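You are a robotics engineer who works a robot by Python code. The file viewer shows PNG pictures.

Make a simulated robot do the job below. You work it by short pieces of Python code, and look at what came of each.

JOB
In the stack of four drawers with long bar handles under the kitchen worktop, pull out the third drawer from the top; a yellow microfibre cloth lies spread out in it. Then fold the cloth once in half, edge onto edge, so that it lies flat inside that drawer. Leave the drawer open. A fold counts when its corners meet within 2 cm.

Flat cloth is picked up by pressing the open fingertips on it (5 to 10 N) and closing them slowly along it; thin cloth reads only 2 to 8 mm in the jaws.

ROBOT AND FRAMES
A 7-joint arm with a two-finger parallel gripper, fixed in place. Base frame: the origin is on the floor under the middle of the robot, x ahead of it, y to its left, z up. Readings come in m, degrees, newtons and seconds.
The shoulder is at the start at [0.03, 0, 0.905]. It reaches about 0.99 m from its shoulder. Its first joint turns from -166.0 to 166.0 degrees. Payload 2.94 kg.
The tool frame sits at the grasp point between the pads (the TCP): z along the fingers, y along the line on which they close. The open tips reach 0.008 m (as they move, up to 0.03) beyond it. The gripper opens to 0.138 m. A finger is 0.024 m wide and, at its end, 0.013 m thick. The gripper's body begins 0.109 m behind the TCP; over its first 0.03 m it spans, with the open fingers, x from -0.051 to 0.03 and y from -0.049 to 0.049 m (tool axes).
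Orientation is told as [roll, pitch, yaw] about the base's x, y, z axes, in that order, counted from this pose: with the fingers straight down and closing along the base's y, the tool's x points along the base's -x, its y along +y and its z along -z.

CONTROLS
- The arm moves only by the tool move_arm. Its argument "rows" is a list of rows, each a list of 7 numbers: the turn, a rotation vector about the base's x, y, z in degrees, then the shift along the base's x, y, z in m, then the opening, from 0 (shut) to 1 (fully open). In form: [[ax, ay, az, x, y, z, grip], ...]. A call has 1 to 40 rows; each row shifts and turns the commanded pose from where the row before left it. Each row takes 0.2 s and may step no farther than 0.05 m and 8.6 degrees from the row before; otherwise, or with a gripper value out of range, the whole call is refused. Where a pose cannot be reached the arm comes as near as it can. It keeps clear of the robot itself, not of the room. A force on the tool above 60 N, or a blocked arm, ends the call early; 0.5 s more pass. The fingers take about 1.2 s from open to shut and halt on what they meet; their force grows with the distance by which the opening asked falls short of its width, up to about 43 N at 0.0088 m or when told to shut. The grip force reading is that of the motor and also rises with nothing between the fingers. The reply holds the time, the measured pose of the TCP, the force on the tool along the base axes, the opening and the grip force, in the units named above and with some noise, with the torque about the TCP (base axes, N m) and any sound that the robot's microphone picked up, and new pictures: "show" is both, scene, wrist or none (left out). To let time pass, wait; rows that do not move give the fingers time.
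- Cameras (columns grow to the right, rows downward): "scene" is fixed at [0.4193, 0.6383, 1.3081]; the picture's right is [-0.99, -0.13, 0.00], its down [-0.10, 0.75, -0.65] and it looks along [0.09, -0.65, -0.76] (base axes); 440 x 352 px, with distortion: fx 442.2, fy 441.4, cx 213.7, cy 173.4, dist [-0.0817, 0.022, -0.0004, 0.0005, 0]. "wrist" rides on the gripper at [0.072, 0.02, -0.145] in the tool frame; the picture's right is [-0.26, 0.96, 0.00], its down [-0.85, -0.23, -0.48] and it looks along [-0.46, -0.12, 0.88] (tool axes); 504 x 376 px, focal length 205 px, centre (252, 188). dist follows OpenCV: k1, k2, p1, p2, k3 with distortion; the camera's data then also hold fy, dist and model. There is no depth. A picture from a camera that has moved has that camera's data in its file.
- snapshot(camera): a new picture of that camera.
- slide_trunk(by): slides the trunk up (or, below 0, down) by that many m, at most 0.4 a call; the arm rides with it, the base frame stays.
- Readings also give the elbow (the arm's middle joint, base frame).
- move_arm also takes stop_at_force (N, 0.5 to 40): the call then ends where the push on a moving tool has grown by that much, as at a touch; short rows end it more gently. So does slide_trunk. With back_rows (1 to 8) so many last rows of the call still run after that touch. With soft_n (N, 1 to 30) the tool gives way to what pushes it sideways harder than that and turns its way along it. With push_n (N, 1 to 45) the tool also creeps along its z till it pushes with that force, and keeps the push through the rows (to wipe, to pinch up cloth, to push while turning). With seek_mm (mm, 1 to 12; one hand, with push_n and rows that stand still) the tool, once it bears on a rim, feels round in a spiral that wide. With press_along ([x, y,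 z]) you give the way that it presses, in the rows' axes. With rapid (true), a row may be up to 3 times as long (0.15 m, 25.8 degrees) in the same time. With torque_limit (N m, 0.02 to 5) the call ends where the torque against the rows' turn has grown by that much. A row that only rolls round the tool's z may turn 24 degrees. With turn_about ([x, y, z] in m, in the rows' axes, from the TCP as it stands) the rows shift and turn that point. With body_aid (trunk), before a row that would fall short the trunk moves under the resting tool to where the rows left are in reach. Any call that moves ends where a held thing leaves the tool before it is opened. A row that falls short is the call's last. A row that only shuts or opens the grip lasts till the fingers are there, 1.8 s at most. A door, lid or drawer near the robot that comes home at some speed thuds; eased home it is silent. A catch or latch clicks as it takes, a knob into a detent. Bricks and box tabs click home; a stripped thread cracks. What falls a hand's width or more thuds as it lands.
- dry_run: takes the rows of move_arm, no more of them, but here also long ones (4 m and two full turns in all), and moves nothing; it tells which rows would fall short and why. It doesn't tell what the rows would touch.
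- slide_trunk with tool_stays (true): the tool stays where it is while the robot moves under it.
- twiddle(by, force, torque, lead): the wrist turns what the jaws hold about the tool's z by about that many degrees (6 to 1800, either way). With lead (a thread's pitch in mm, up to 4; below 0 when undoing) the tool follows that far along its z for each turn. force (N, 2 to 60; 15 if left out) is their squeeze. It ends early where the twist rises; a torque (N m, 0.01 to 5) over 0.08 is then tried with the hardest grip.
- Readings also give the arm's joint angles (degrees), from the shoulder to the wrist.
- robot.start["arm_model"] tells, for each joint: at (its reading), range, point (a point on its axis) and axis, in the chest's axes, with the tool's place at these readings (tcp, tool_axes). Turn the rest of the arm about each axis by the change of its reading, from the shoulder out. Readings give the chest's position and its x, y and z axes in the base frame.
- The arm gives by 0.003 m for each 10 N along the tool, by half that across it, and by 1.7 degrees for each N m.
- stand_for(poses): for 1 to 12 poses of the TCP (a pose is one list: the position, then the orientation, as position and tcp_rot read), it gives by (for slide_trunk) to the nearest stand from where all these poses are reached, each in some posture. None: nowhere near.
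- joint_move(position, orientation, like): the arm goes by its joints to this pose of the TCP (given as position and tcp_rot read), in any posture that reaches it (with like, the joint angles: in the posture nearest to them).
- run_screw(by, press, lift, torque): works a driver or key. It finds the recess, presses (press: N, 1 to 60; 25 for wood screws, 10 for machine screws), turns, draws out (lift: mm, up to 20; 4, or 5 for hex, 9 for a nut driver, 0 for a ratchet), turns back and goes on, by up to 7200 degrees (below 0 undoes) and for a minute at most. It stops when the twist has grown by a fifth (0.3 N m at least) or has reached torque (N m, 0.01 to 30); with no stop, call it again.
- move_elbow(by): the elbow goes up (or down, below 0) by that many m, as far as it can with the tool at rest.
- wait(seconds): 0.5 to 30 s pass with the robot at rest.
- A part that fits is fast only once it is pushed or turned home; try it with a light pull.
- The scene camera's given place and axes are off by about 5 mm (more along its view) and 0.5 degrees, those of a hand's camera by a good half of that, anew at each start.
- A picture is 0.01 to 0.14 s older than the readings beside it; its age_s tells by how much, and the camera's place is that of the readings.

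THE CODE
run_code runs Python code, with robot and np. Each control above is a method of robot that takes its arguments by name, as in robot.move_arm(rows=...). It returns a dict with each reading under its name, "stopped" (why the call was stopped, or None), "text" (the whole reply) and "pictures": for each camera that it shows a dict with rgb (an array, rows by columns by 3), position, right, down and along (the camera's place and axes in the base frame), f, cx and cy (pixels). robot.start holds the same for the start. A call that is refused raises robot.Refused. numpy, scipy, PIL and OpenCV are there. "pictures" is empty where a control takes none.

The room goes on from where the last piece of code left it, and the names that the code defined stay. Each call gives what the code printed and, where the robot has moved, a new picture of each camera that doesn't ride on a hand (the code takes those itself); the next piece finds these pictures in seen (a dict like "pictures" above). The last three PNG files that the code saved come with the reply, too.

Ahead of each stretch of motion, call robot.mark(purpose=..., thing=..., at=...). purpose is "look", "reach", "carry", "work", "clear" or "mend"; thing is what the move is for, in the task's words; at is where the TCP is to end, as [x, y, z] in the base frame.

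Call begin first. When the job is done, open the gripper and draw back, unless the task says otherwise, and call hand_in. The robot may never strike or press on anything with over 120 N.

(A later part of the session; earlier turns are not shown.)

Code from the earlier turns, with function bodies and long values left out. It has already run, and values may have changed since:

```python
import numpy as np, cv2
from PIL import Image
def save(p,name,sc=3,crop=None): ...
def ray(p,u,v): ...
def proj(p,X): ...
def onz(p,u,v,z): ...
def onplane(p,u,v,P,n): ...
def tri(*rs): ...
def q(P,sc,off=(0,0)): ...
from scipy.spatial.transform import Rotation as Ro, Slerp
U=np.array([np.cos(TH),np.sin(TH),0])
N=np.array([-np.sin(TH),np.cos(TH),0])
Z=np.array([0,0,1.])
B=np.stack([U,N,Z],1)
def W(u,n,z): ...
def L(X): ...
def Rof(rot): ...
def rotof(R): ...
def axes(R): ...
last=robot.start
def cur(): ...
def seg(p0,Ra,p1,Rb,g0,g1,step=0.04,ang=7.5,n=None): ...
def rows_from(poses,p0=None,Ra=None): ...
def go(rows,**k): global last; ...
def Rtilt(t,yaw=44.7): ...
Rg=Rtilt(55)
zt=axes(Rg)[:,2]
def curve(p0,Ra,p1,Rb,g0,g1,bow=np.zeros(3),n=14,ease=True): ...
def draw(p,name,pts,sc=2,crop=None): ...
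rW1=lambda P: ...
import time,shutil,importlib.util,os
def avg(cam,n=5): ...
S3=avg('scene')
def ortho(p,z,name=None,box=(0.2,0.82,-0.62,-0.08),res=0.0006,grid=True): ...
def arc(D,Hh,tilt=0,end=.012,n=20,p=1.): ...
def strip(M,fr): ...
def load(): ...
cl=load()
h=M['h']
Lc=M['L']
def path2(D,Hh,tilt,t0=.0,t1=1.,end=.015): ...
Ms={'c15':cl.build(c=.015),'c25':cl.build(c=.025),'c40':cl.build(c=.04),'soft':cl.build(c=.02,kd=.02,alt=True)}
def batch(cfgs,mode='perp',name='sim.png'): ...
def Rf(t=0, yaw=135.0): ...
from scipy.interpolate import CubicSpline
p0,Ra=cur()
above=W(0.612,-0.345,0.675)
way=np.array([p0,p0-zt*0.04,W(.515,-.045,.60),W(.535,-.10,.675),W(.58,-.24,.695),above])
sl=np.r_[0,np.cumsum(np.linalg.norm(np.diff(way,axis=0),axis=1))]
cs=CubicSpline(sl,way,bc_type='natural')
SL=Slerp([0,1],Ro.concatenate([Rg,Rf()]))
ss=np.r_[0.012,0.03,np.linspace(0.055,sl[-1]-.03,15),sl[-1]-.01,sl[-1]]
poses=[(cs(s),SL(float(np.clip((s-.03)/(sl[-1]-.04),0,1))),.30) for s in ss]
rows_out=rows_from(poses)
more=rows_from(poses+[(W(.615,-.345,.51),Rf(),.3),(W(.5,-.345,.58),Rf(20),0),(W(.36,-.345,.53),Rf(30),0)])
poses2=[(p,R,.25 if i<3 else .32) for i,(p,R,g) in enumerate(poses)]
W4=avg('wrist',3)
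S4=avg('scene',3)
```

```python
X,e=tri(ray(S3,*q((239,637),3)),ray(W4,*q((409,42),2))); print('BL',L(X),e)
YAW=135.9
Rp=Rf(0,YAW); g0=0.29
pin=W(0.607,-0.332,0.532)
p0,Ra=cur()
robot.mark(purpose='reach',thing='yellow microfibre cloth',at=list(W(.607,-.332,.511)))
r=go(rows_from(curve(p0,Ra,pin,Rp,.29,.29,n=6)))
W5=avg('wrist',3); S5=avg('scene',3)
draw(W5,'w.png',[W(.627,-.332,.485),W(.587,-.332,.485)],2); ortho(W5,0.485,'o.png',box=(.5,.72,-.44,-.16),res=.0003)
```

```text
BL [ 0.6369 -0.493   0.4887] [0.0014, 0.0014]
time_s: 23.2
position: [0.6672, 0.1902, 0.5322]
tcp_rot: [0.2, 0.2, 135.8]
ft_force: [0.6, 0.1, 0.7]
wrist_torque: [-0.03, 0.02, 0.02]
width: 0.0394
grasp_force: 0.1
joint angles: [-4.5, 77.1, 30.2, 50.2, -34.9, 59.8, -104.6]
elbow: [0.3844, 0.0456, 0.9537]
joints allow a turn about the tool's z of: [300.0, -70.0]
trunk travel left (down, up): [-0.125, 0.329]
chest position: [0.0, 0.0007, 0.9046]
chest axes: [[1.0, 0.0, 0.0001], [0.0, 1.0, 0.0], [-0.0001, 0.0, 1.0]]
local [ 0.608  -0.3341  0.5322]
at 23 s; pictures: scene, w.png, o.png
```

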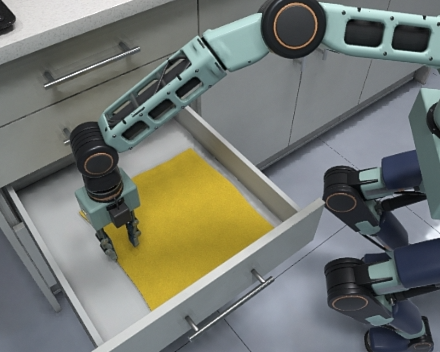

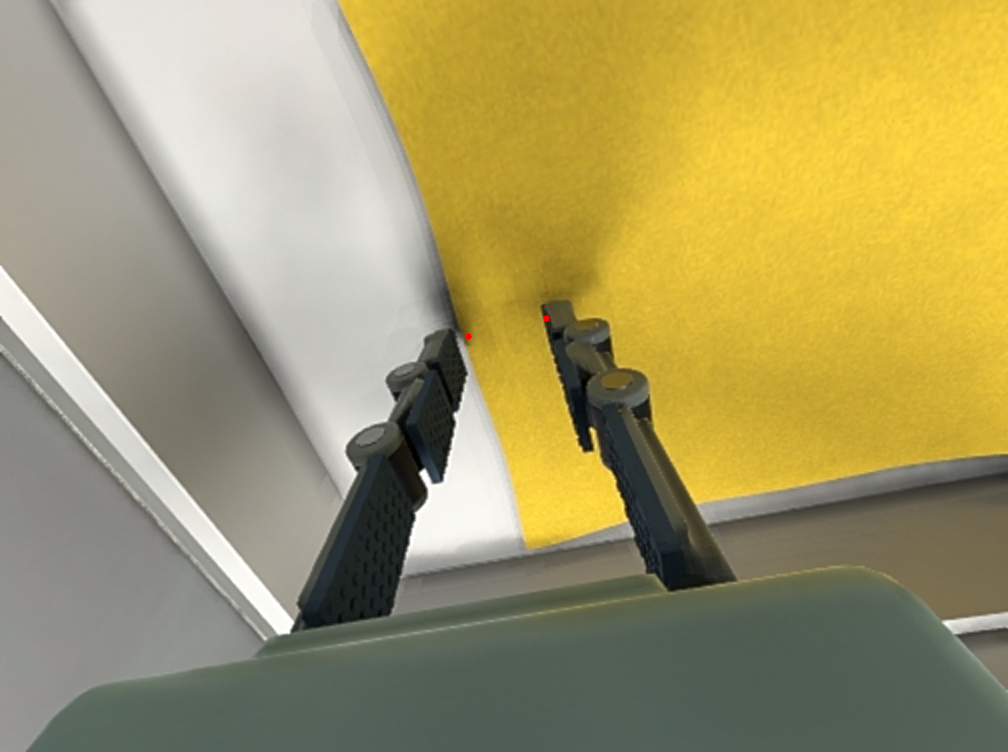

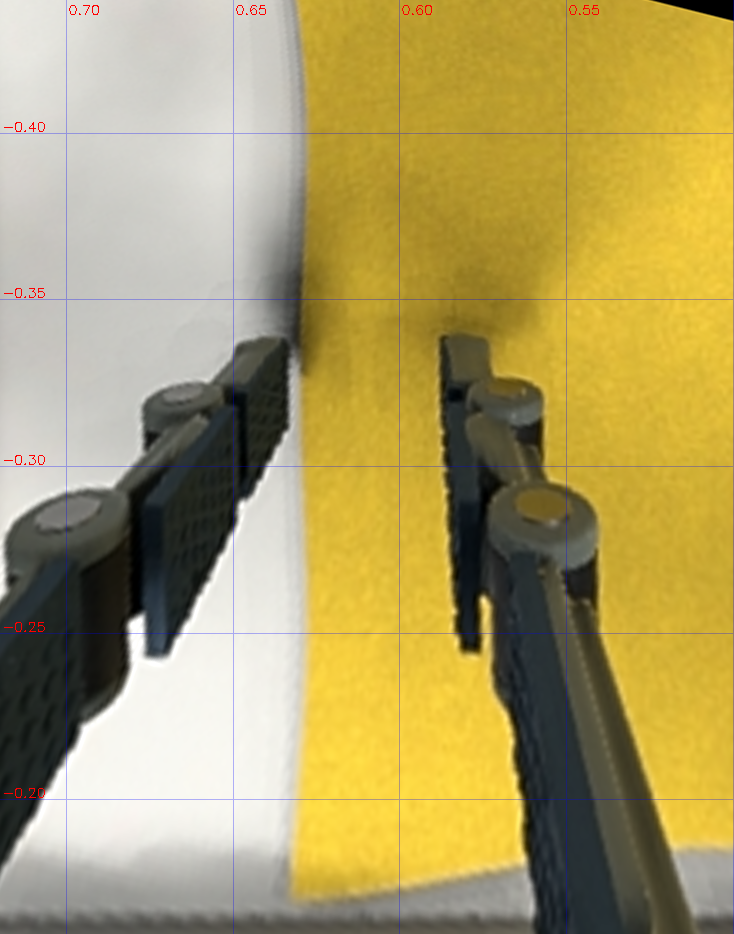

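```python
p0,Ra=cur()
d=W(0.606,-0.333,0.52)-p0
rows=[[0,0,0,*map(float,d),.29]]+[[0,0,0,0,0,-.003,.29]]*7
r=go(rows,stop_at_force=3,show='wrist')
save(r['pictures']['wrist'],'w.png',5,(170,100,330,240))
```

```text
time_s: 25.2
position: [0.663, 0.1905, 0.5102]
tcp_rot: [0.2, 0.2, 135.8]
ft_force: [-0.6, -0.1, 2.6]
wrist_torque: [0.0, 0.0, -0.01]
width: 0.0394
grasp_force: 0.1
joint angles: [-4.8, 79.0, 29.6, 49.9, -35.2, 58.1, -104.4]
elbow: [0.3861, 0.0466, 0.9474]
joints allow a turn about the tool's z of: [310.0, -70.0]
trunk travel left (down, up): [-0.125, 0.329]
chest position: [-0.0001, 0.0007, 0.9046]
chest axes: [[1.0, 0.0, 0.0002], [0.0, 1.0, 0.0001], [-0.0002, -0.0001, 1.0]]
stopped in row 6: the force on the tool changed by as much as was asked; the commanded pose now lies on the row's line, as far along as the tool got
local [ 0.6053 -0.3309  0.5102]
at 25 s; pictures: scene, w.png
```

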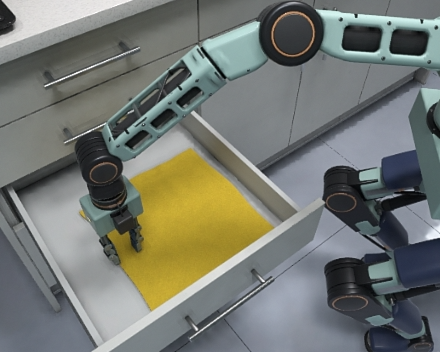

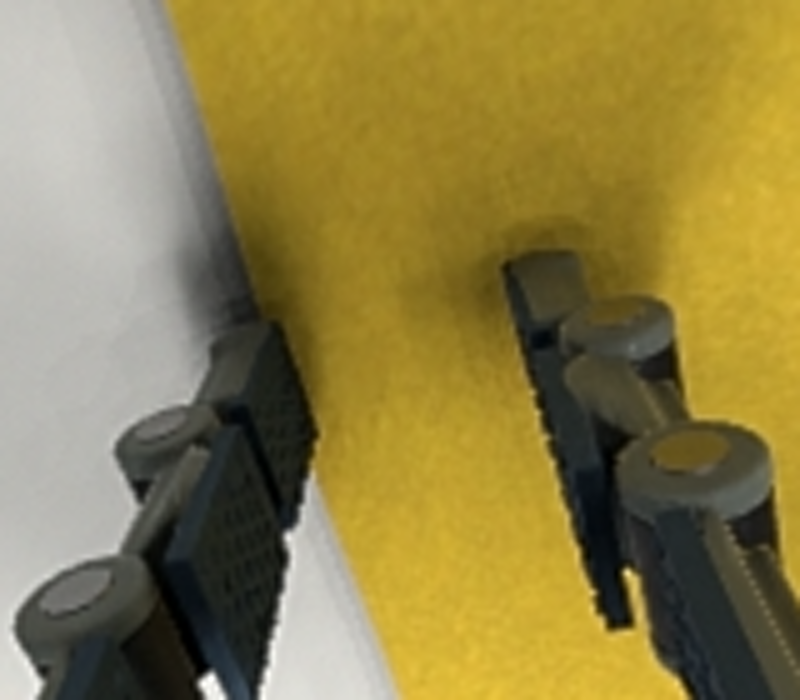

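```python
robot.mark(purpose='work',thing='yellow microfibre cloth',at=list(last['position']))
rows=[[0,0,0,0,0,0,.29]]*2+[[0,0,0,0,0,0,float(g)] for g in np.linspace(.29,0,11)[1:]]+[[0,0,0,0,0,0,0]]
r=go(rows,push_n=7)
W6=avg('wrist',3); S6=avg('scene',3)
save(W6,'w.png',2); save(W6,'w2.png',6,(170,100,330,260)); save(S6,'s.png',6,(65,130,290,325))
```

```text
time_s: 53.0
position: [0.6638, 0.1914, 0.5075]
tcp_rot: [0.2, 0.1, 136.0]
ft_force: [0.2, 0.1, 6.6]
mean force: [-0.66, -0.17, 6.87]
wrist_torque: [-0.04, 0.05, 0.0]
width: 0.0082
grasp_force: 18.4
joint angles: [-4.9, 79.7, 29.6, 48.9, -35.1, 58.4, -105.0]
elbow: [0.3892, 0.0494, 0.9398]
joints allow a turn about the tool's z of: [310.0, -70.0]
trunk travel left (down, up): [-0.125, 0.329]
chest position: [-0.0005, 0.0006, 0.9046]
chest axes: [[1.0, 0.0, 0.0008], [0.0, 1.0, 0.0002], [-0.0008, -0.0002, 1.0]]
local [ 0.6065 -0.3309  0.5075]
at 53 s; pictures: scene, w.png, w2.png, s.png
```

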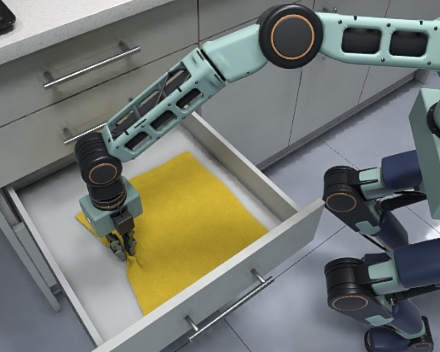

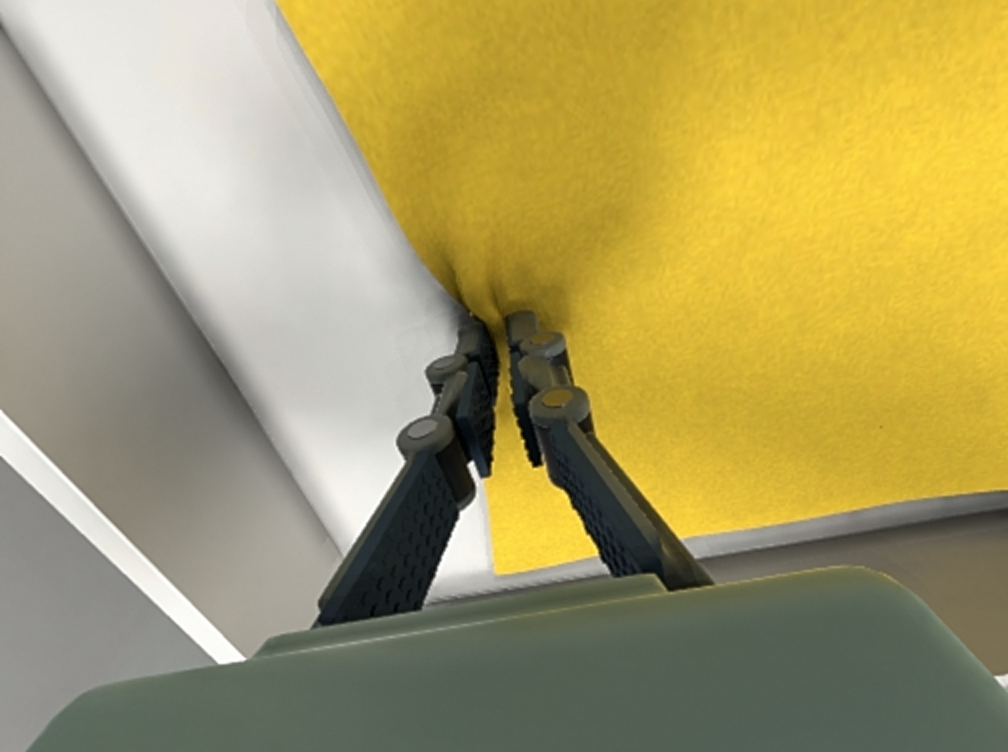

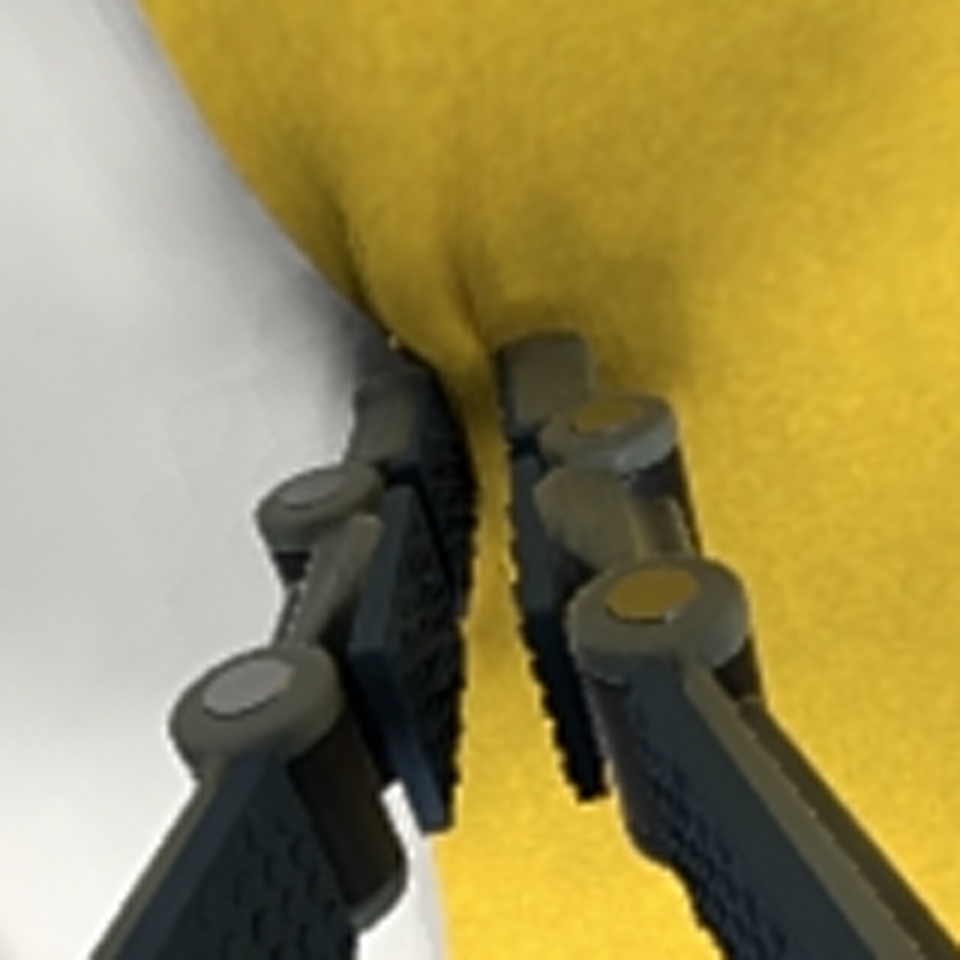

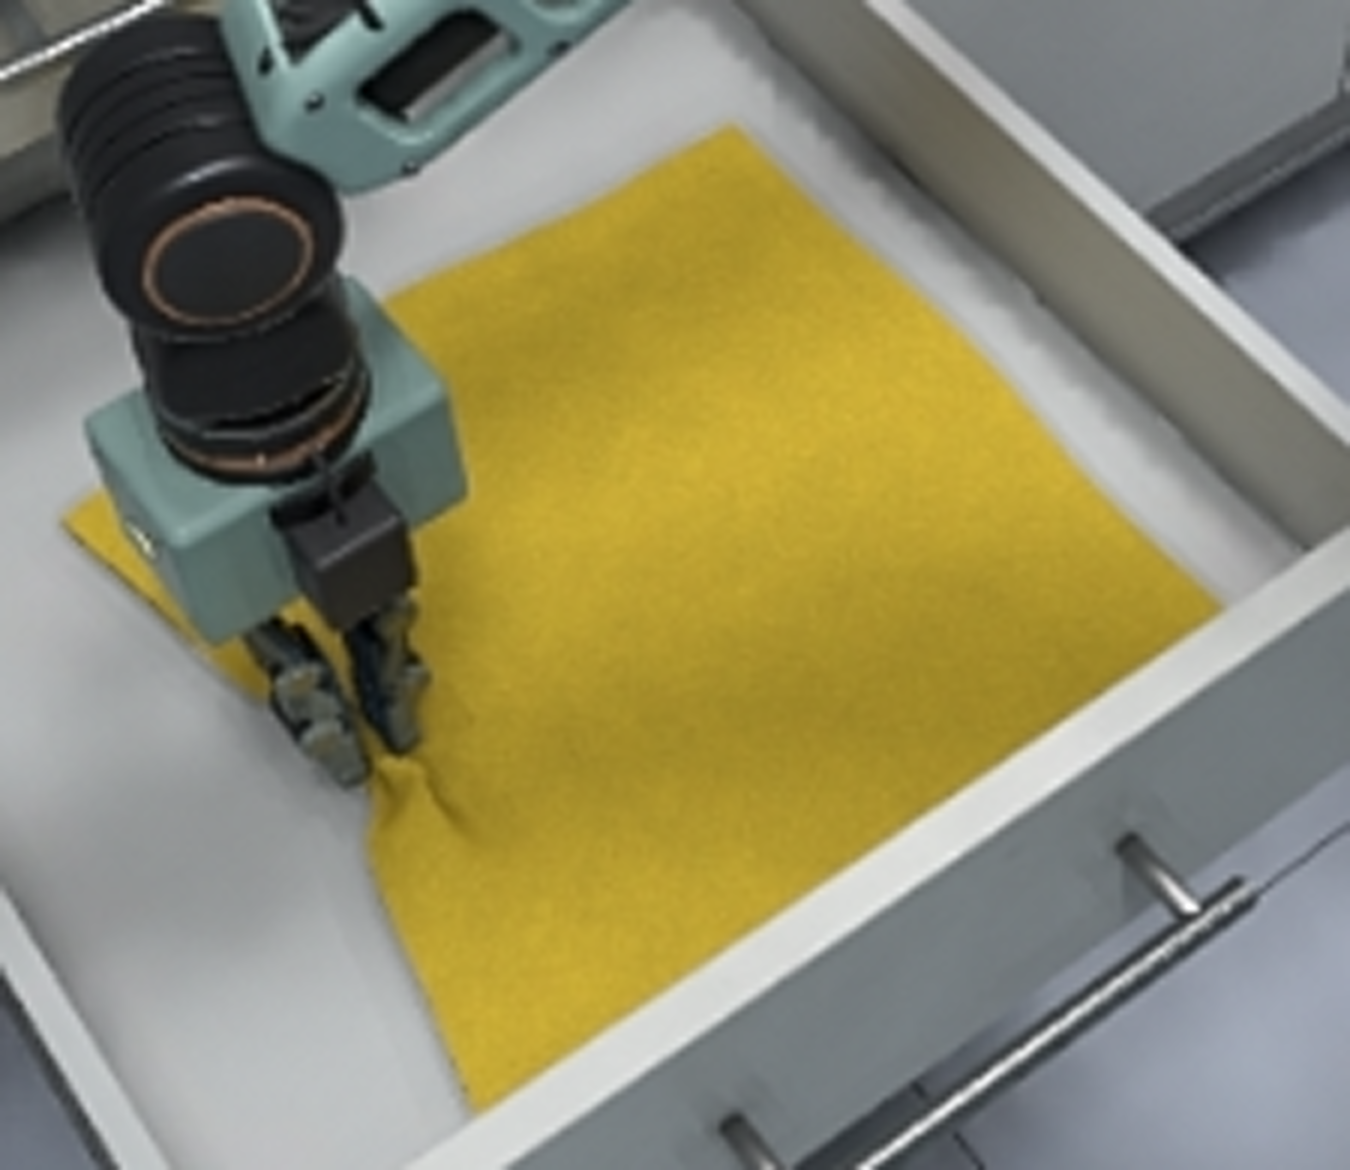

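```python
P0=np.array(last['position']); Fd=-Ro.from_euler('z',1.5,degrees=True).apply(U)
ZT=0.5075
def fp(x,z): return P0+Fd*x+Z*z
robot.mark(purpose='work',thing='yellow microfibre cloth',at=list(fp(.27,.012)))
pts=[(0,.004),(.002,.012),(.006,.022),(.012,.032),(.02,.042),(.03,.051),(.042,.058),(.055,.063),(.07,.066)]
r=go(rows_from([(fp(*a),Rp,0) for a in pts]))
def look(tag=''):
    Wc=avg('wrist',3); Sc=avg('scene',3)
    save(Wc,'w.png',2); save(Sc,'s.png',6,(55,115,290,325)); return Wc,Sc
W7,S7=look()
```

```text
time_s: 55.3
position: [0.6133, 0.1392, 0.569]
tcp_rot: [0.0, -0.1, 136.0]
ft_force: [0.0, -0.2, -0.1]
wrist_torque: [0.01, -0.02, 0.02]
width: 0.0082
grasp_force: 17.4
joint angles: [4.2, 63.1, 29.8, 75.4, -34.8, 50.6, -101.8]
elbow: [0.3682, -0.0039, 1.043]
joints allow a turn about the tool's z of: [320.0, -80.0]
trunk travel left (down, up): [-0.125, 0.329]
chest position: [0.0, 0.0007, 0.9046]
chest axes: [[1.0, 0.0, 0.0], [0.0, 1.0, 0.0], [0.0, 0.0, 1.0]]
local [ 0.5338 -0.3324  0.569 ]
at 55 s; pictures: scene, w.png, s.png
```

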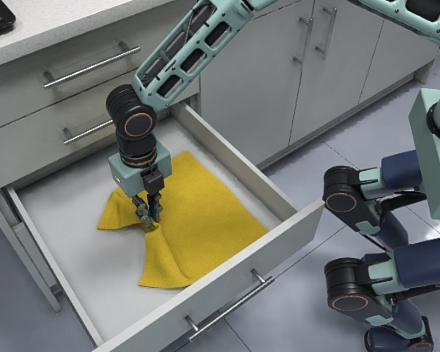

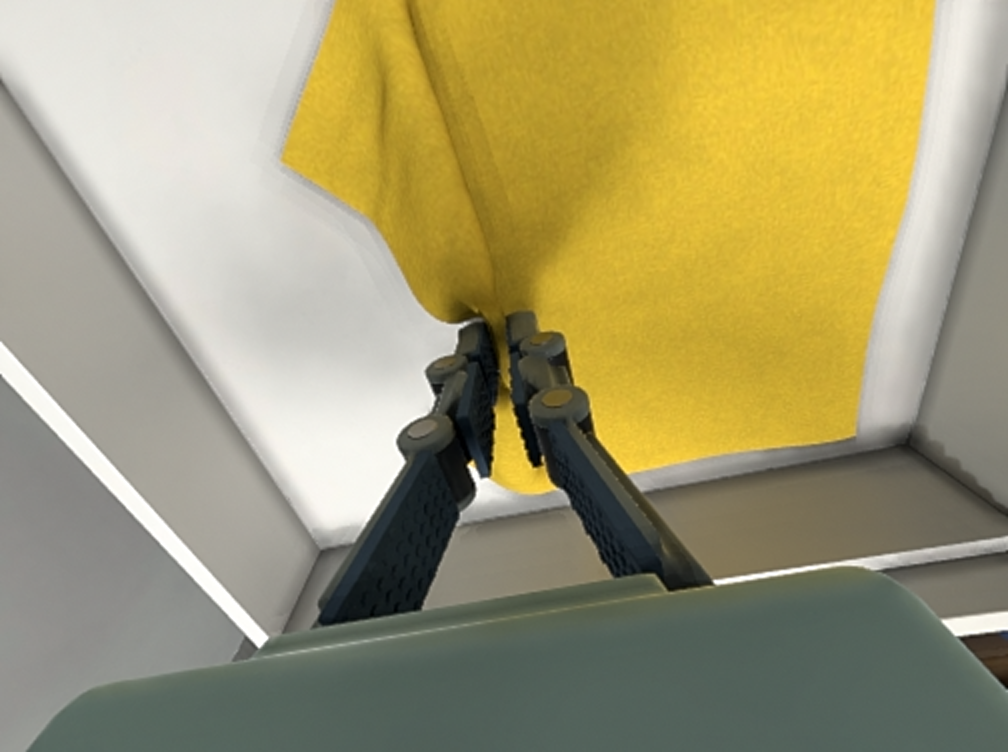

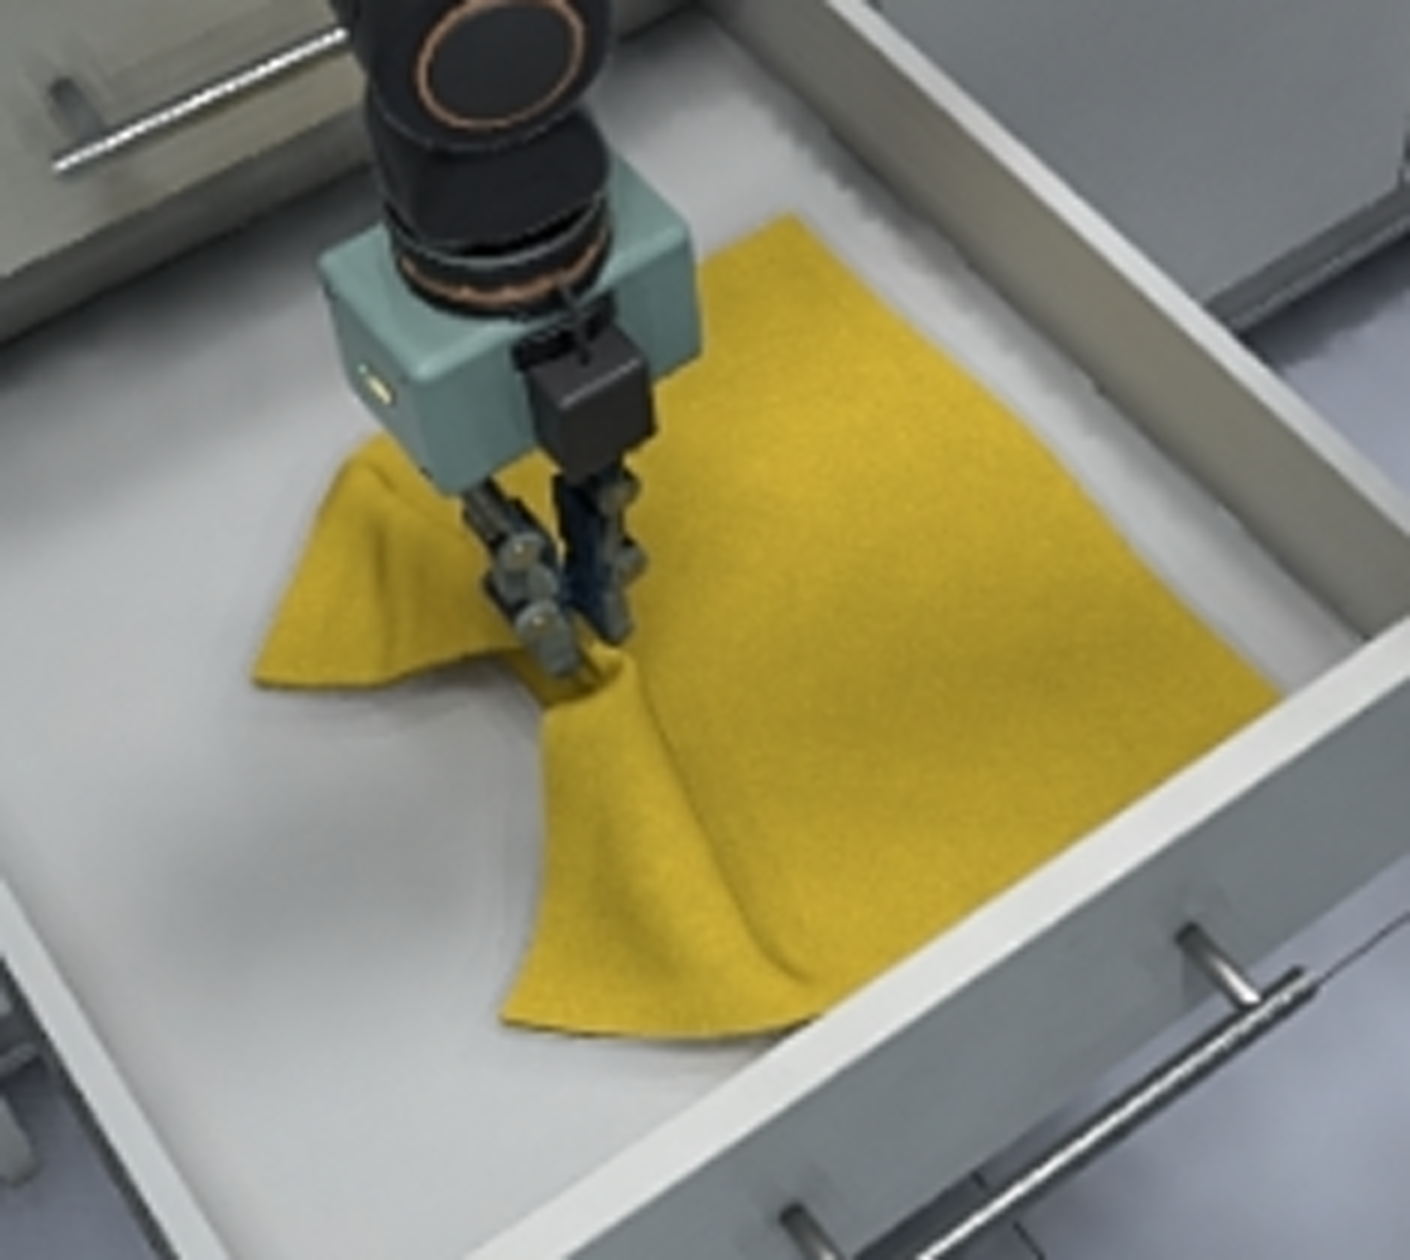

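```python
oS=(55,115)
def sp_(P,S): return ray(S,*q(P,6,oS))
X,e=tri(sp_((252,683),S7),ray(W7,*q((282,161),2))); print('back corner',L(X),e)
for P in [(252,683),(500,1020),(792,212),(360,455),(810,1020)]: print(P,L(onz(S7,*q(P,6,oS),.486)))
print('FR',L(onz(W7,*q((856,436),2),.485)))
im=np.hstack([ortho(S7,.486,box=(.26,.70,-.56,-.13),res=.0007),ortho(W7,.485,box=(.26,.70,-.56,-.13),res=.0007)]);Image.fromarray(im).save('o.png')
src2='''
import numpy as np, scipy.sparse as sp
from scipy.spatial import cKDTree
class Cloth:
    def __init__(s,n=21,L=.324,c=.013,ks=1.,k=60.,mu=.5,muc=.7,th=.003):
        s.n,s.L,s.mu,s.muc,s.th=n,L,mu,muc,th; h=s.h=L/(n-1); I=np.arange(n*n).reshape(n,n)
        s.X0=np.array([[i*h,(j-(n-1)/2)*h,0] for i in range(n) for j in range(n)]); s.X=s.X0.copy(); s.V=np.zeros_like(s.X)
        s.X[:,2]+=np.random.RandomState(0).rand(n*n)*2e-4
        pr=lambda *a:np.stack([x.ravel() for x in a],1)
        e=np.vstack([pr(I[:-1],I[1:]),pr(I[:,:-1],I[:,1:]),pr(I[:-1,:-1],I[1:,1:]),pr(I[1:,:-1],I[:-1,1:])])
        mk=lambda ix,w:sp.csr_matrix((np.tile(w,len(ix)),(np.repeat(np.arange(len(ix)),ix.shape[1]),ix.ravel())),shape=(len(ix),n*n))
        s.D=mk(e,[-1.,1]); s.DT=s.D.T.tocsr(); s.l0=np.linalg.norm(s.D@s.X0,axis=1); s.k=np.where(s.l0>1.1*h,ks,k)
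        A=mk(np.vstack([pr(I[:-2],I[1:-1],I[2:]),pr(I[:,:-2],I[:,1:-1],I[:,2:])]),[1.,-2,1]); Tw=mk(pr(I[:-1,:-1],I[1:,:-1],I[1:,1:],I[:-1,1:]),[1.,-1,1,-1])
        s.Q=((A.T@A+2*Tw.T@Tw)*2.94*c**3/h**2).tocsr(); s.m=.3*h*h
        s.T=np.vstack([pr(I[:-1,:-1],I[1:,:-1],I[1:,1:]),pr(I[:-1,:-1],I[1:,1:],I[:-1,1:])]); s.c0=s.X0[s.T].mean(1)
        s.dt=5e-4; s.pin=None; s.fs=np.zeros((2*n*n,3)); s.C=None; s.i=0
    def detect(s):
        X,T=s.X,s.T; cen=X[T].mean(1)
        p=cKDTree(X).sparse_distance_matrix(cKDTree(cen),s.h*.95,output_type='ndarray'); v,t=p['i'],p['j']
        ok=np.linalg.norm(s.X0[v]-s.c0[t],axis=1)>1.5*s.h; v,t=v[ok],t[ok]
        a=X[T[t,0]];e1=X[T[t,1]]-a;e2=X[T[t,2]]-a;w=X[v]-a;nr=np.cross(e1,e2);n2=(nr*nr).sum(1)+1e-20
        b1=(np.cross(w,e2)*nr).sum(1)/n2;b2=(np.cross(e1,w)*nr).sum(1)/n2;b=np.c_[1-b1-b2,b1,b2];nr/=np.sqrt(n2)[:,None];d=(w*nr).sum(1)
        ok=(b.min(1)>-.12)&(abs(d)<.007); v,t,b,nr,d=v[ok],t[ok],b[ok],nr[ok],d[ok]
        if len(v)==0: s.C=None; return
        nr*=np.sign(d)[:,None]; key=2*v+(nr[:,2]>0); o=np.argsort(abs(d)); _,f=np.unique(key[o],return_index=True); o=o[f]
        s.key,s.nr=key[o],nr[o]; m=len(o)
        s.C=sp.csr_matrix((np.c_[np.ones(m),-b[o]].ravel(),np.c_[v[o],T[t[o]]].ravel(),np.arange(0,4*m+1,4)),shape=(m,len(X))); s.CT=s.C.T.tocsr()
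        keep=s.fs[s.key].copy(); s.fs[:]=0; s.fs[s.key]=keep
    def step(s,tgt=None):
        X,V,dt,m=s.X,s.V,s.dt,s.m
        if s.i%12==0: s.detect()
        s.i+=1
        d=s.D@X;l=np.sqrt(np.einsum('ij,ij->i',d,d));dn=d/l[:,None]
        f=s.k*(l-s.l0)+.004*np.einsum('ij,ij->i',s.D@V,dn)
        F=-(s.DT@(dn*f[:,None]))-s.Q@(X+.01*V);F[:,2]-=m*9.81
        if s.C is not None:
            g=np.einsum('ij,ij->i',s.C@X,s.nr);vr=s.C@V;vn=np.einsum('ij,ij->i',vr,s.nr)
            fn=np.where(g<s.th,np.maximum(0,12*(s.th-g)-.008*vn),0)
            ft=s.fs[s.key]-8*dt*vr;ft-=s.nr*np.einsum('ij,ij->i',ft,s.nr)[:,None]
            ft*=np.minimum(1,s.muc*fn/(np.sqrt(np.einsum('ij,ij->i',ft,ft))+1e-12))[:,None];s.fs[s.key]=ft
            F+=s.CT@(s.nr*fn[:,None]+ft)
        V+=dt*(F/m-4*V)
        pen=np.maximum(0,-(X[:,2]/dt+V[:,2]));V[:,2]+=pen
        V[:,:2]*=np.maximum(0,1-s.mu*pen/(np.hypot(V[:,0],V[:,1])+1e-12))[:,None]
        if tgt is not None: V[s.pin]=(tgt-X[s.pin])/dt
        X+=dt*V
    def rest(s,T,hold=False):
        tg=s.X[s.pin].copy() if hold else None
        for i in range(int(T/s.dt)): s.step(tg)
    def pinch(s,pin,axis,T=.4):
        s.pin=np.array(pin);P=s.X[s.pin].copy();c=P.mean(0);a=np.array([*axis,0.]);a/=np.linalg.norm(a);w=(P-c)@a;c=c+a*(w.max()+w.min())/2;w=(P-c)@a;wm=abs(w).max()
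        k=int(T/s.dt)
        for i in range(k):
            an=1.35*(i+1)/k; s.step(P-np.outer(w*(1-np.cos(an)),a)+np.outer((wm-abs(w))*np.sin(an),[0,0,1]))
        s.P=np.array([c[0],c[1],0.]);s.loc=s.X[s.pin]-s.P;s.rv=np.zeros(3)
    def move(s,pts,v=.12,rv=None):
        from scipy.spatial.transform import Rotation as Ro
        pts=np.vstack([s.P,pts]);sl=np.r_[0,np.cumsum(np.linalg.norm(np.diff(pts,axis=0),axis=1))];k=int(sl[-1]/v/s.dt)
        t=np.linspace(0,1,k);ss=sl[-1]*(.3*t+.7*(3*t*t-2*t**3));Ps=np.stack([np.interp(ss,sl,pts[:,j]) for j in range(3)],1)
        rv=s.rv if rv is None else np.radians(rv); Rs=Ro.from_rotvec(s.rv+np.outer(ss/sl[-1],rv-s.rv)).as_matrix()
        for i in range(k): s.step(Ps[i]+s.loc@Rs[i].T)
        s.P=pts[-1];s.rv=rv
'''
d={};exec(src2,d);Cloth=d['Cloth']
def view(c,sc=700):
    X,T=c.X,c.T; im=np.full((270,270,3),255,np.uint8)
    for t in T[np.argsort(X[T,2].mean(1))]:
        nz=np.cross(X[t[1]]-X[t[0]],X[t[2]]-X[t[0]]);nz/=np.linalg.norm(nz)
        sh=abs(nz@np.array([.3,.3,.9]))
        col=(np.array([230,200,40]) if nz[2]>0 else np.array([80,160,240]))*(.35+.5*sh+min(.2,X[t,2].mean()*6))
        cv2.fillPoly(im,[np.int32(np.c_[255-X[t,0]*sc,135+X[t,1]*sc])],tuple(map(int,col.clip(0,255))))
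    n=c.n;I=np.arange(n*n).reshape(n,n)
    for ed in (I[-1],I[:,0],I[:,-1]): cv2.polylines(im,[np.int32(np.c_[255-X[ed,0]*sc,135+X[ed,1]*sc])],False,(0,0,0))
    for k in (I[-1,0],I[-1,-1],I[0,0],I[0,-1]): cv2.circle(im,(int(255-X[k,0]*sc),int(135+X[k,1]*sc)),3,(255,0,0),-1)
    return im
def stage1(**k):
    c=Cloth(**k);n=c.n;j=n//2
    c.pinch([i*n+jj for i in (n-1,n-2,n-3) for jj in (j-1,j,j+1)],(1,0))
    x0=c.P[0];c.x0=x0
    c.move([[x0-a,0,b*.94] for a,b in pts]);c.rest(.2,True);return c
t0=time.time();ims=[];cs_=[]
for k in [dict(c=.013,ks=1.),dict(c=.009,ks=.3),dict(c=.018,ks=.3),dict(c=.013,ks=8.)]:
    c=stage1(**k);cs_.append(c);n=c.n;print(k,c.X[(n-1)*n]-c.P,c.X[-1]-c.P,time.time()-t0);ims.append(view(c))
Image.fromarray(np.hstack(ims)).save('sim.png')
```

```text
back corner [ 0.6256 -0.4296  0.4861] [0.002, 0.002]
(252, 683) [ 0.6268 -0.4316  0.486 ]
(500, 1020) [ 0.6234 -0.2586  0.486 ]
(792, 212) [ 0.3287 -0.5083  0.486 ]
(360, 455) [ 0.5416 -0.5028  0.486 ]
(810, 1020) [ 0.5395 -0.1957  0.486 ]
FR [ 0.3212 -0.1805  0.485 ]
{'c': 0.013, 'ks': 1.0} [ 0.0686 -0.1087 -0.062 ] [ 0.0686  0.1087 -0.062 ] 3.0465214252471924
{'c': 0.009, 'ks': 0.3} [ 0.0677 -0.1083 -0.062 ] [ 0.0678  0.1084 -0.062 ] 6.538249492645264
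{'c': 0.018, 'ks': 0.3} [ 0.0717 -0.1133 -0.062 ] [ 0.0718  0.1133 -0.062 ] 9.538168668746948
{'c': 0.013, 'ks': 8.0} [ 0.0746 -0.1056 -0.062 ] [ 0.0746  0.1056 -0.062 ] 12.561402559280396
at 55 s; pictures: o.png, sim.png
```

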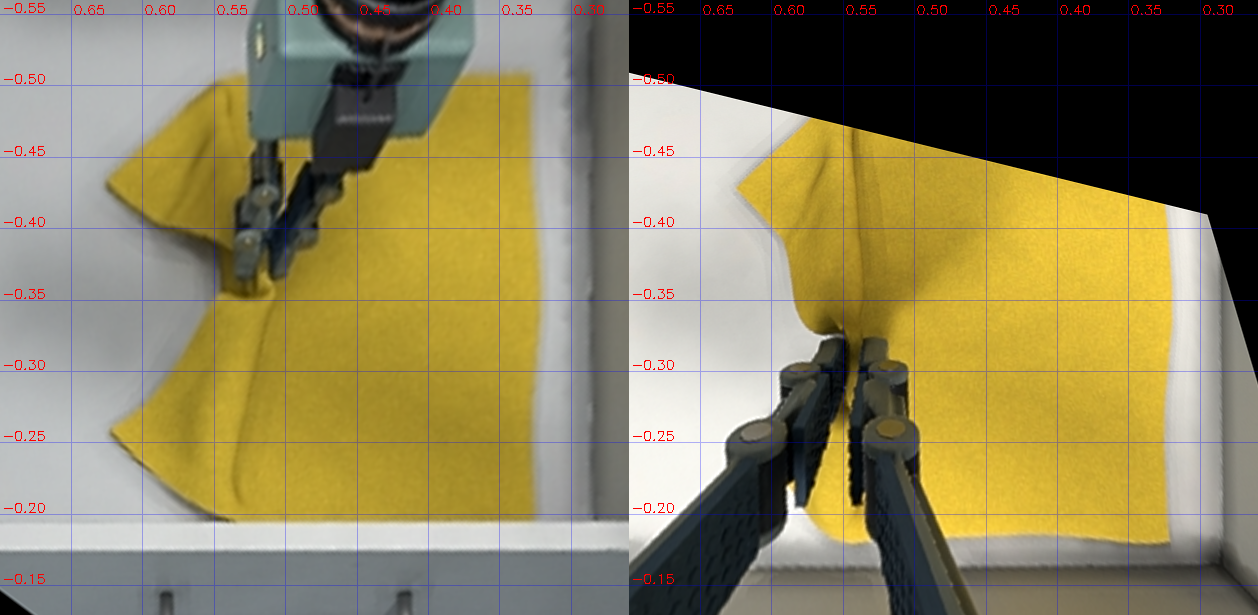

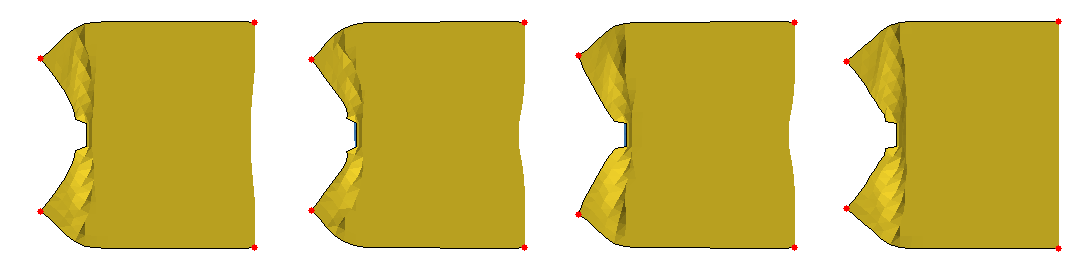

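```python
import copy
src2=src2.replace("th=.003):","th=.003,diag=2):").replace("e=np.vstack([pr(I[:-1],I[1:]),pr(I[:,:-1],I[:,1:]),pr(I[:-1,:-1],I[1:,1:]),pr(I[1:,:-1],I[:-1,1:])])","e=np.vstack([pr(I[:-1],I[1:]),pr(I[:,:-1],I[:,1:]),pr(I[:-1,:-1],I[1:,1:]),pr(I[1:,:-1],I[:-1,1:])][:2+diag])")
d={};exec(src2,d);Cloth=d['Cloth']
t0=time.time();rowsim=[];base=[]
for k in [dict(c=.013,ks=12.,mu=.4),dict(c=.011,ks=50.,diag=1,mu=.4)]:
    c0=stage1(**k);base.append(c0);n=c0.n;print(k,c0.X[(n-1)*n]-c0.P,c0.X[-1]-c0.P)
    for Hh in (.065,.13):
        c=copy.deepcopy(c0);ims=[view(c)];xe=c.X[n//2,0]+.03
        c.move([[(c.P[0]*2+xe)/3,0,Hh]]);ims.append(view(c))
        c.move([[xe+.06,0,Hh*.75]]);ims.append(view(c))
        c.move([[xe,0,.015]]);ims.append(view(c));c.rest(.8);ims.append(view(c))
        rowsim.append(np.hstack(ims));print(Hh,time.time()-t0)
Image.fromarray(np.vstack(rowsim)).save('sim.png')
```

```text
{'c': 0.013, 'ks': 12.0, 'mu': 0.4} [ 0.0747 -0.1051 -0.062 ] [ 0.0747  0.1051 -0.062 ]
0.065 9.845484495162964
0.13 17.96696376800537
{'c': 0.011, 'ks': 50.0, 'diag': 1, 'mu': 0.4} [ 0.0643 -0.0987 -0.062 ] [ 0.0732  0.1051 -0.062 ]
0.065 31.0241482257843
0.13 40.50566291809082
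at 55 s; pictures: sim.png
```

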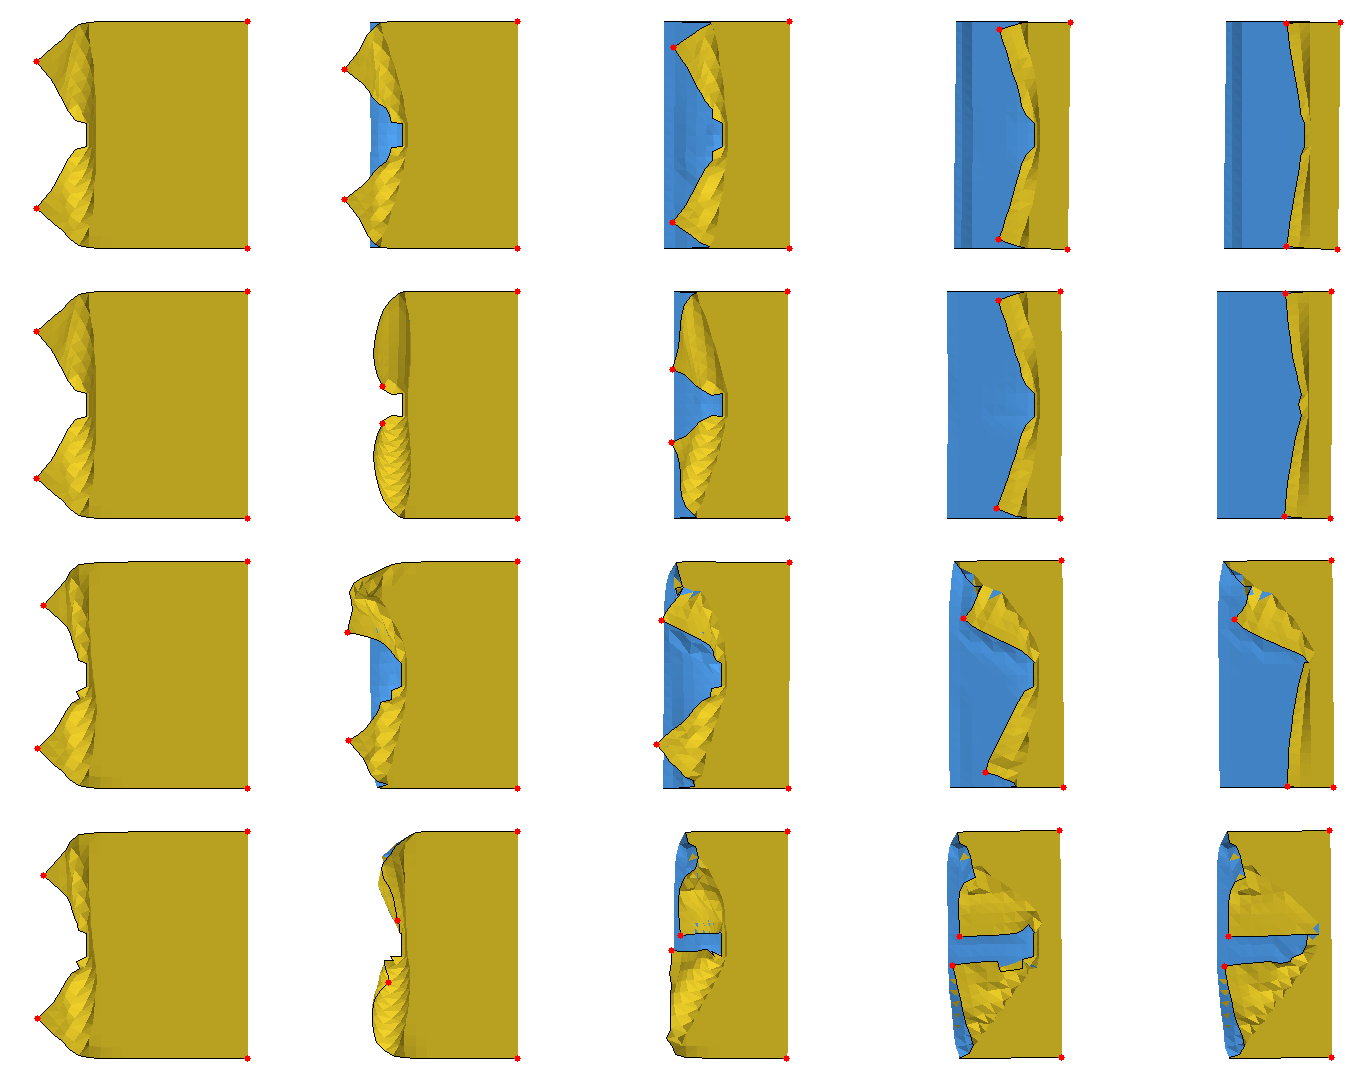

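```python
def corner_move(c,side,Hc=.07,ims=None,inset=.02,mode='diag',inb=.02):
    n=c.n; J=(lambda j:j) if side<0 else (lambda j:n-1-j); ix=lambda i,j:(n-1-i)*n+J(j)
    if mode=='diag':
        pin=[ix(0,0),ix(1,0),ix(0,1),ix(1,1),ix(2,1),ix(1,2)]
        ax=(c.X[ix(0,0)]-c.X[ix(2,2)])[:2]; df=np.array([1,-side])/2**.5
    else:
        pin=[ix(i,j) for i in range(3) for j in (0,1)]
        ax=(c.X[ix(0,0)]-c.X[ix(2,0)])[:2]; df=np.array([1.,0])
    c.pinch(pin,ax); yaw=np.degrees(np.arctan2(ax[0]*df[1]-ax[1]*df[0],ax@df))
    tg=c.X[J(0)].copy(); tg[:2]+=df*inset+(0 if mode=='diag' else np.array([0,-side*c.h/2])); tg[2]=.012
    t=np.linspace(0,np.pi,16)[1:]; s=(1-np.cos(t))/2
    pts_=c.P+np.outer(s,tg-c.P)+np.outer(np.sin(t),[0,-side*inb,Hc])
    c.move(pts_[:8],rv=[0,0,yaw/2])
    if ims is not None: ims.append(view(c))
    c.move(pts_[8:],rv=[0,0,yaw]); c.rest(.7)
    if ims is not None: ims.append(view(c))
def errs(c):
    n=c.n; return [(c.X[(n-1)*n+j]-c.X[j])[:2].round(3).tolist() for j in (0,n-1)],round(c.X[:,2].max(),3)
rowsim=[];t0=time.time()
for c0 in base:
    for dx in (.02,.12):
        c=copy.deepcopy(c0);c.move([[c.P[0]-dx*.6,0,.05],[c.P[0]-dx,0,.015]]);c.rest(.6);ims=[view(c)]
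        corner_move(c,-1,ims=ims);corner_move(c,1,ims=ims);print(dx,errs(c),time.time()-t0);rowsim.append(np.hstack(ims))
Image.fromarray(np.vstack(rowsim)).save('sim.png')
```

```text
0.02 ([[0.05, 0.007], [0.068, -0.033]], np.float64(0.021)) 18.206950902938843
0.12 ([[0.064, 0.0], [0.065, -0.035]], np.float64(0.019)) 36.484052896499634
0.02 ([[0.047, 0.022], [0.047, -0.048]], np.float64(0.046)) 54.79953908920288
0.12 ([[0.083, 0.022], [0.052, -0.053]], np.float64(0.03)) 72.96823573112488
at 55 s; pictures: sim.png
```

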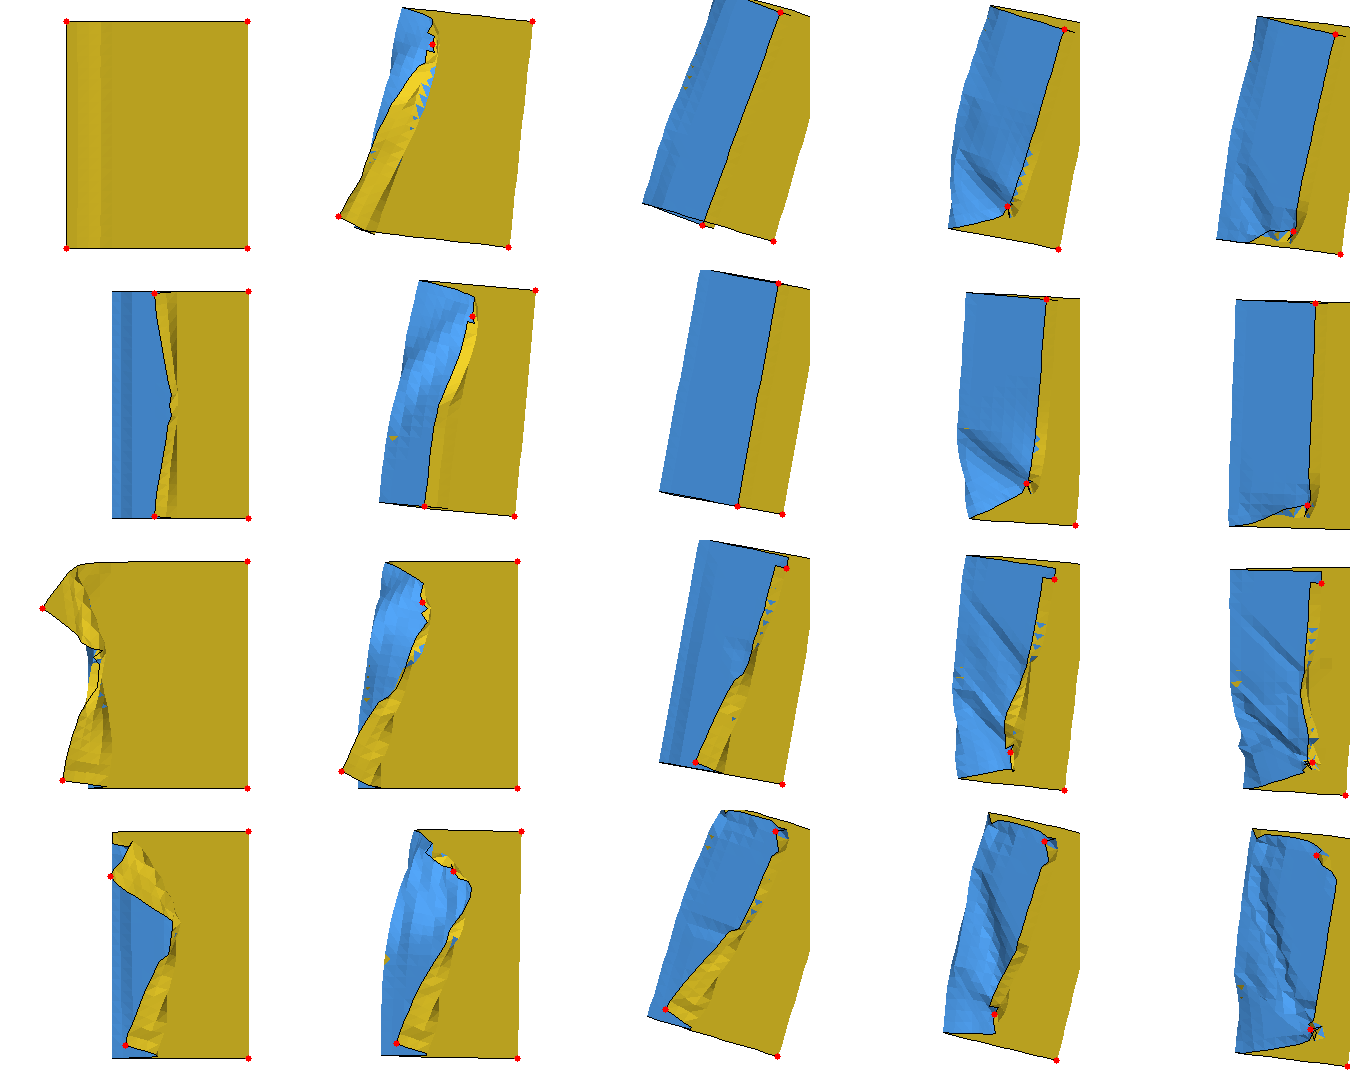

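```python
pts2=[(.08,.066),(.095,.066),(.11,.065),(.125,.063),(.14,.061),(.15,.06)]
r=go(rows_from([(fp(*a),Rp,0) for a in pts2]))
W8,S8=look()
def both(S,Wc,z=.486):
    im=np.hstack([ortho(S,z,box=(.26,.70,-.56,-.13),res=.0007),ortho(Wc,z,box=(.26,.70,-.56,-.13),res=.0007)]);Image.fromarray(im).save('o.png')
both(S8,W8)
```

```text
time_s: 56.9
position: [0.5606, 0.0825, 0.5663]
tcp_rot: [-0.1, -0.1, 136.0]
ft_force: [0.2, 0.0, 0.3]
wrist_torque: [0.02, -0.02, -0.04]
width: 0.0082
grasp_force: 18.3
joint angles: [11.2, 55.7, 28.5, 92.2, -36.3, 41.6, -101.4]
elbow: [0.3418, -0.0457, 1.083]
joints allow a turn about the tool's z of: [340.0, -90.0]
trunk travel left (down, up): [-0.125, 0.329]
chest position: [0.0, 0.0007, 0.9046]
chest axes: [[1.0, 0.0, 0.0], [0.0, 1.0, 0.0], [0.0, 0.0, 1.0]]
local [ 0.4565 -0.3357  0.5663]
at 57 s; pictures: scene, w.png, s.png, o.png
```

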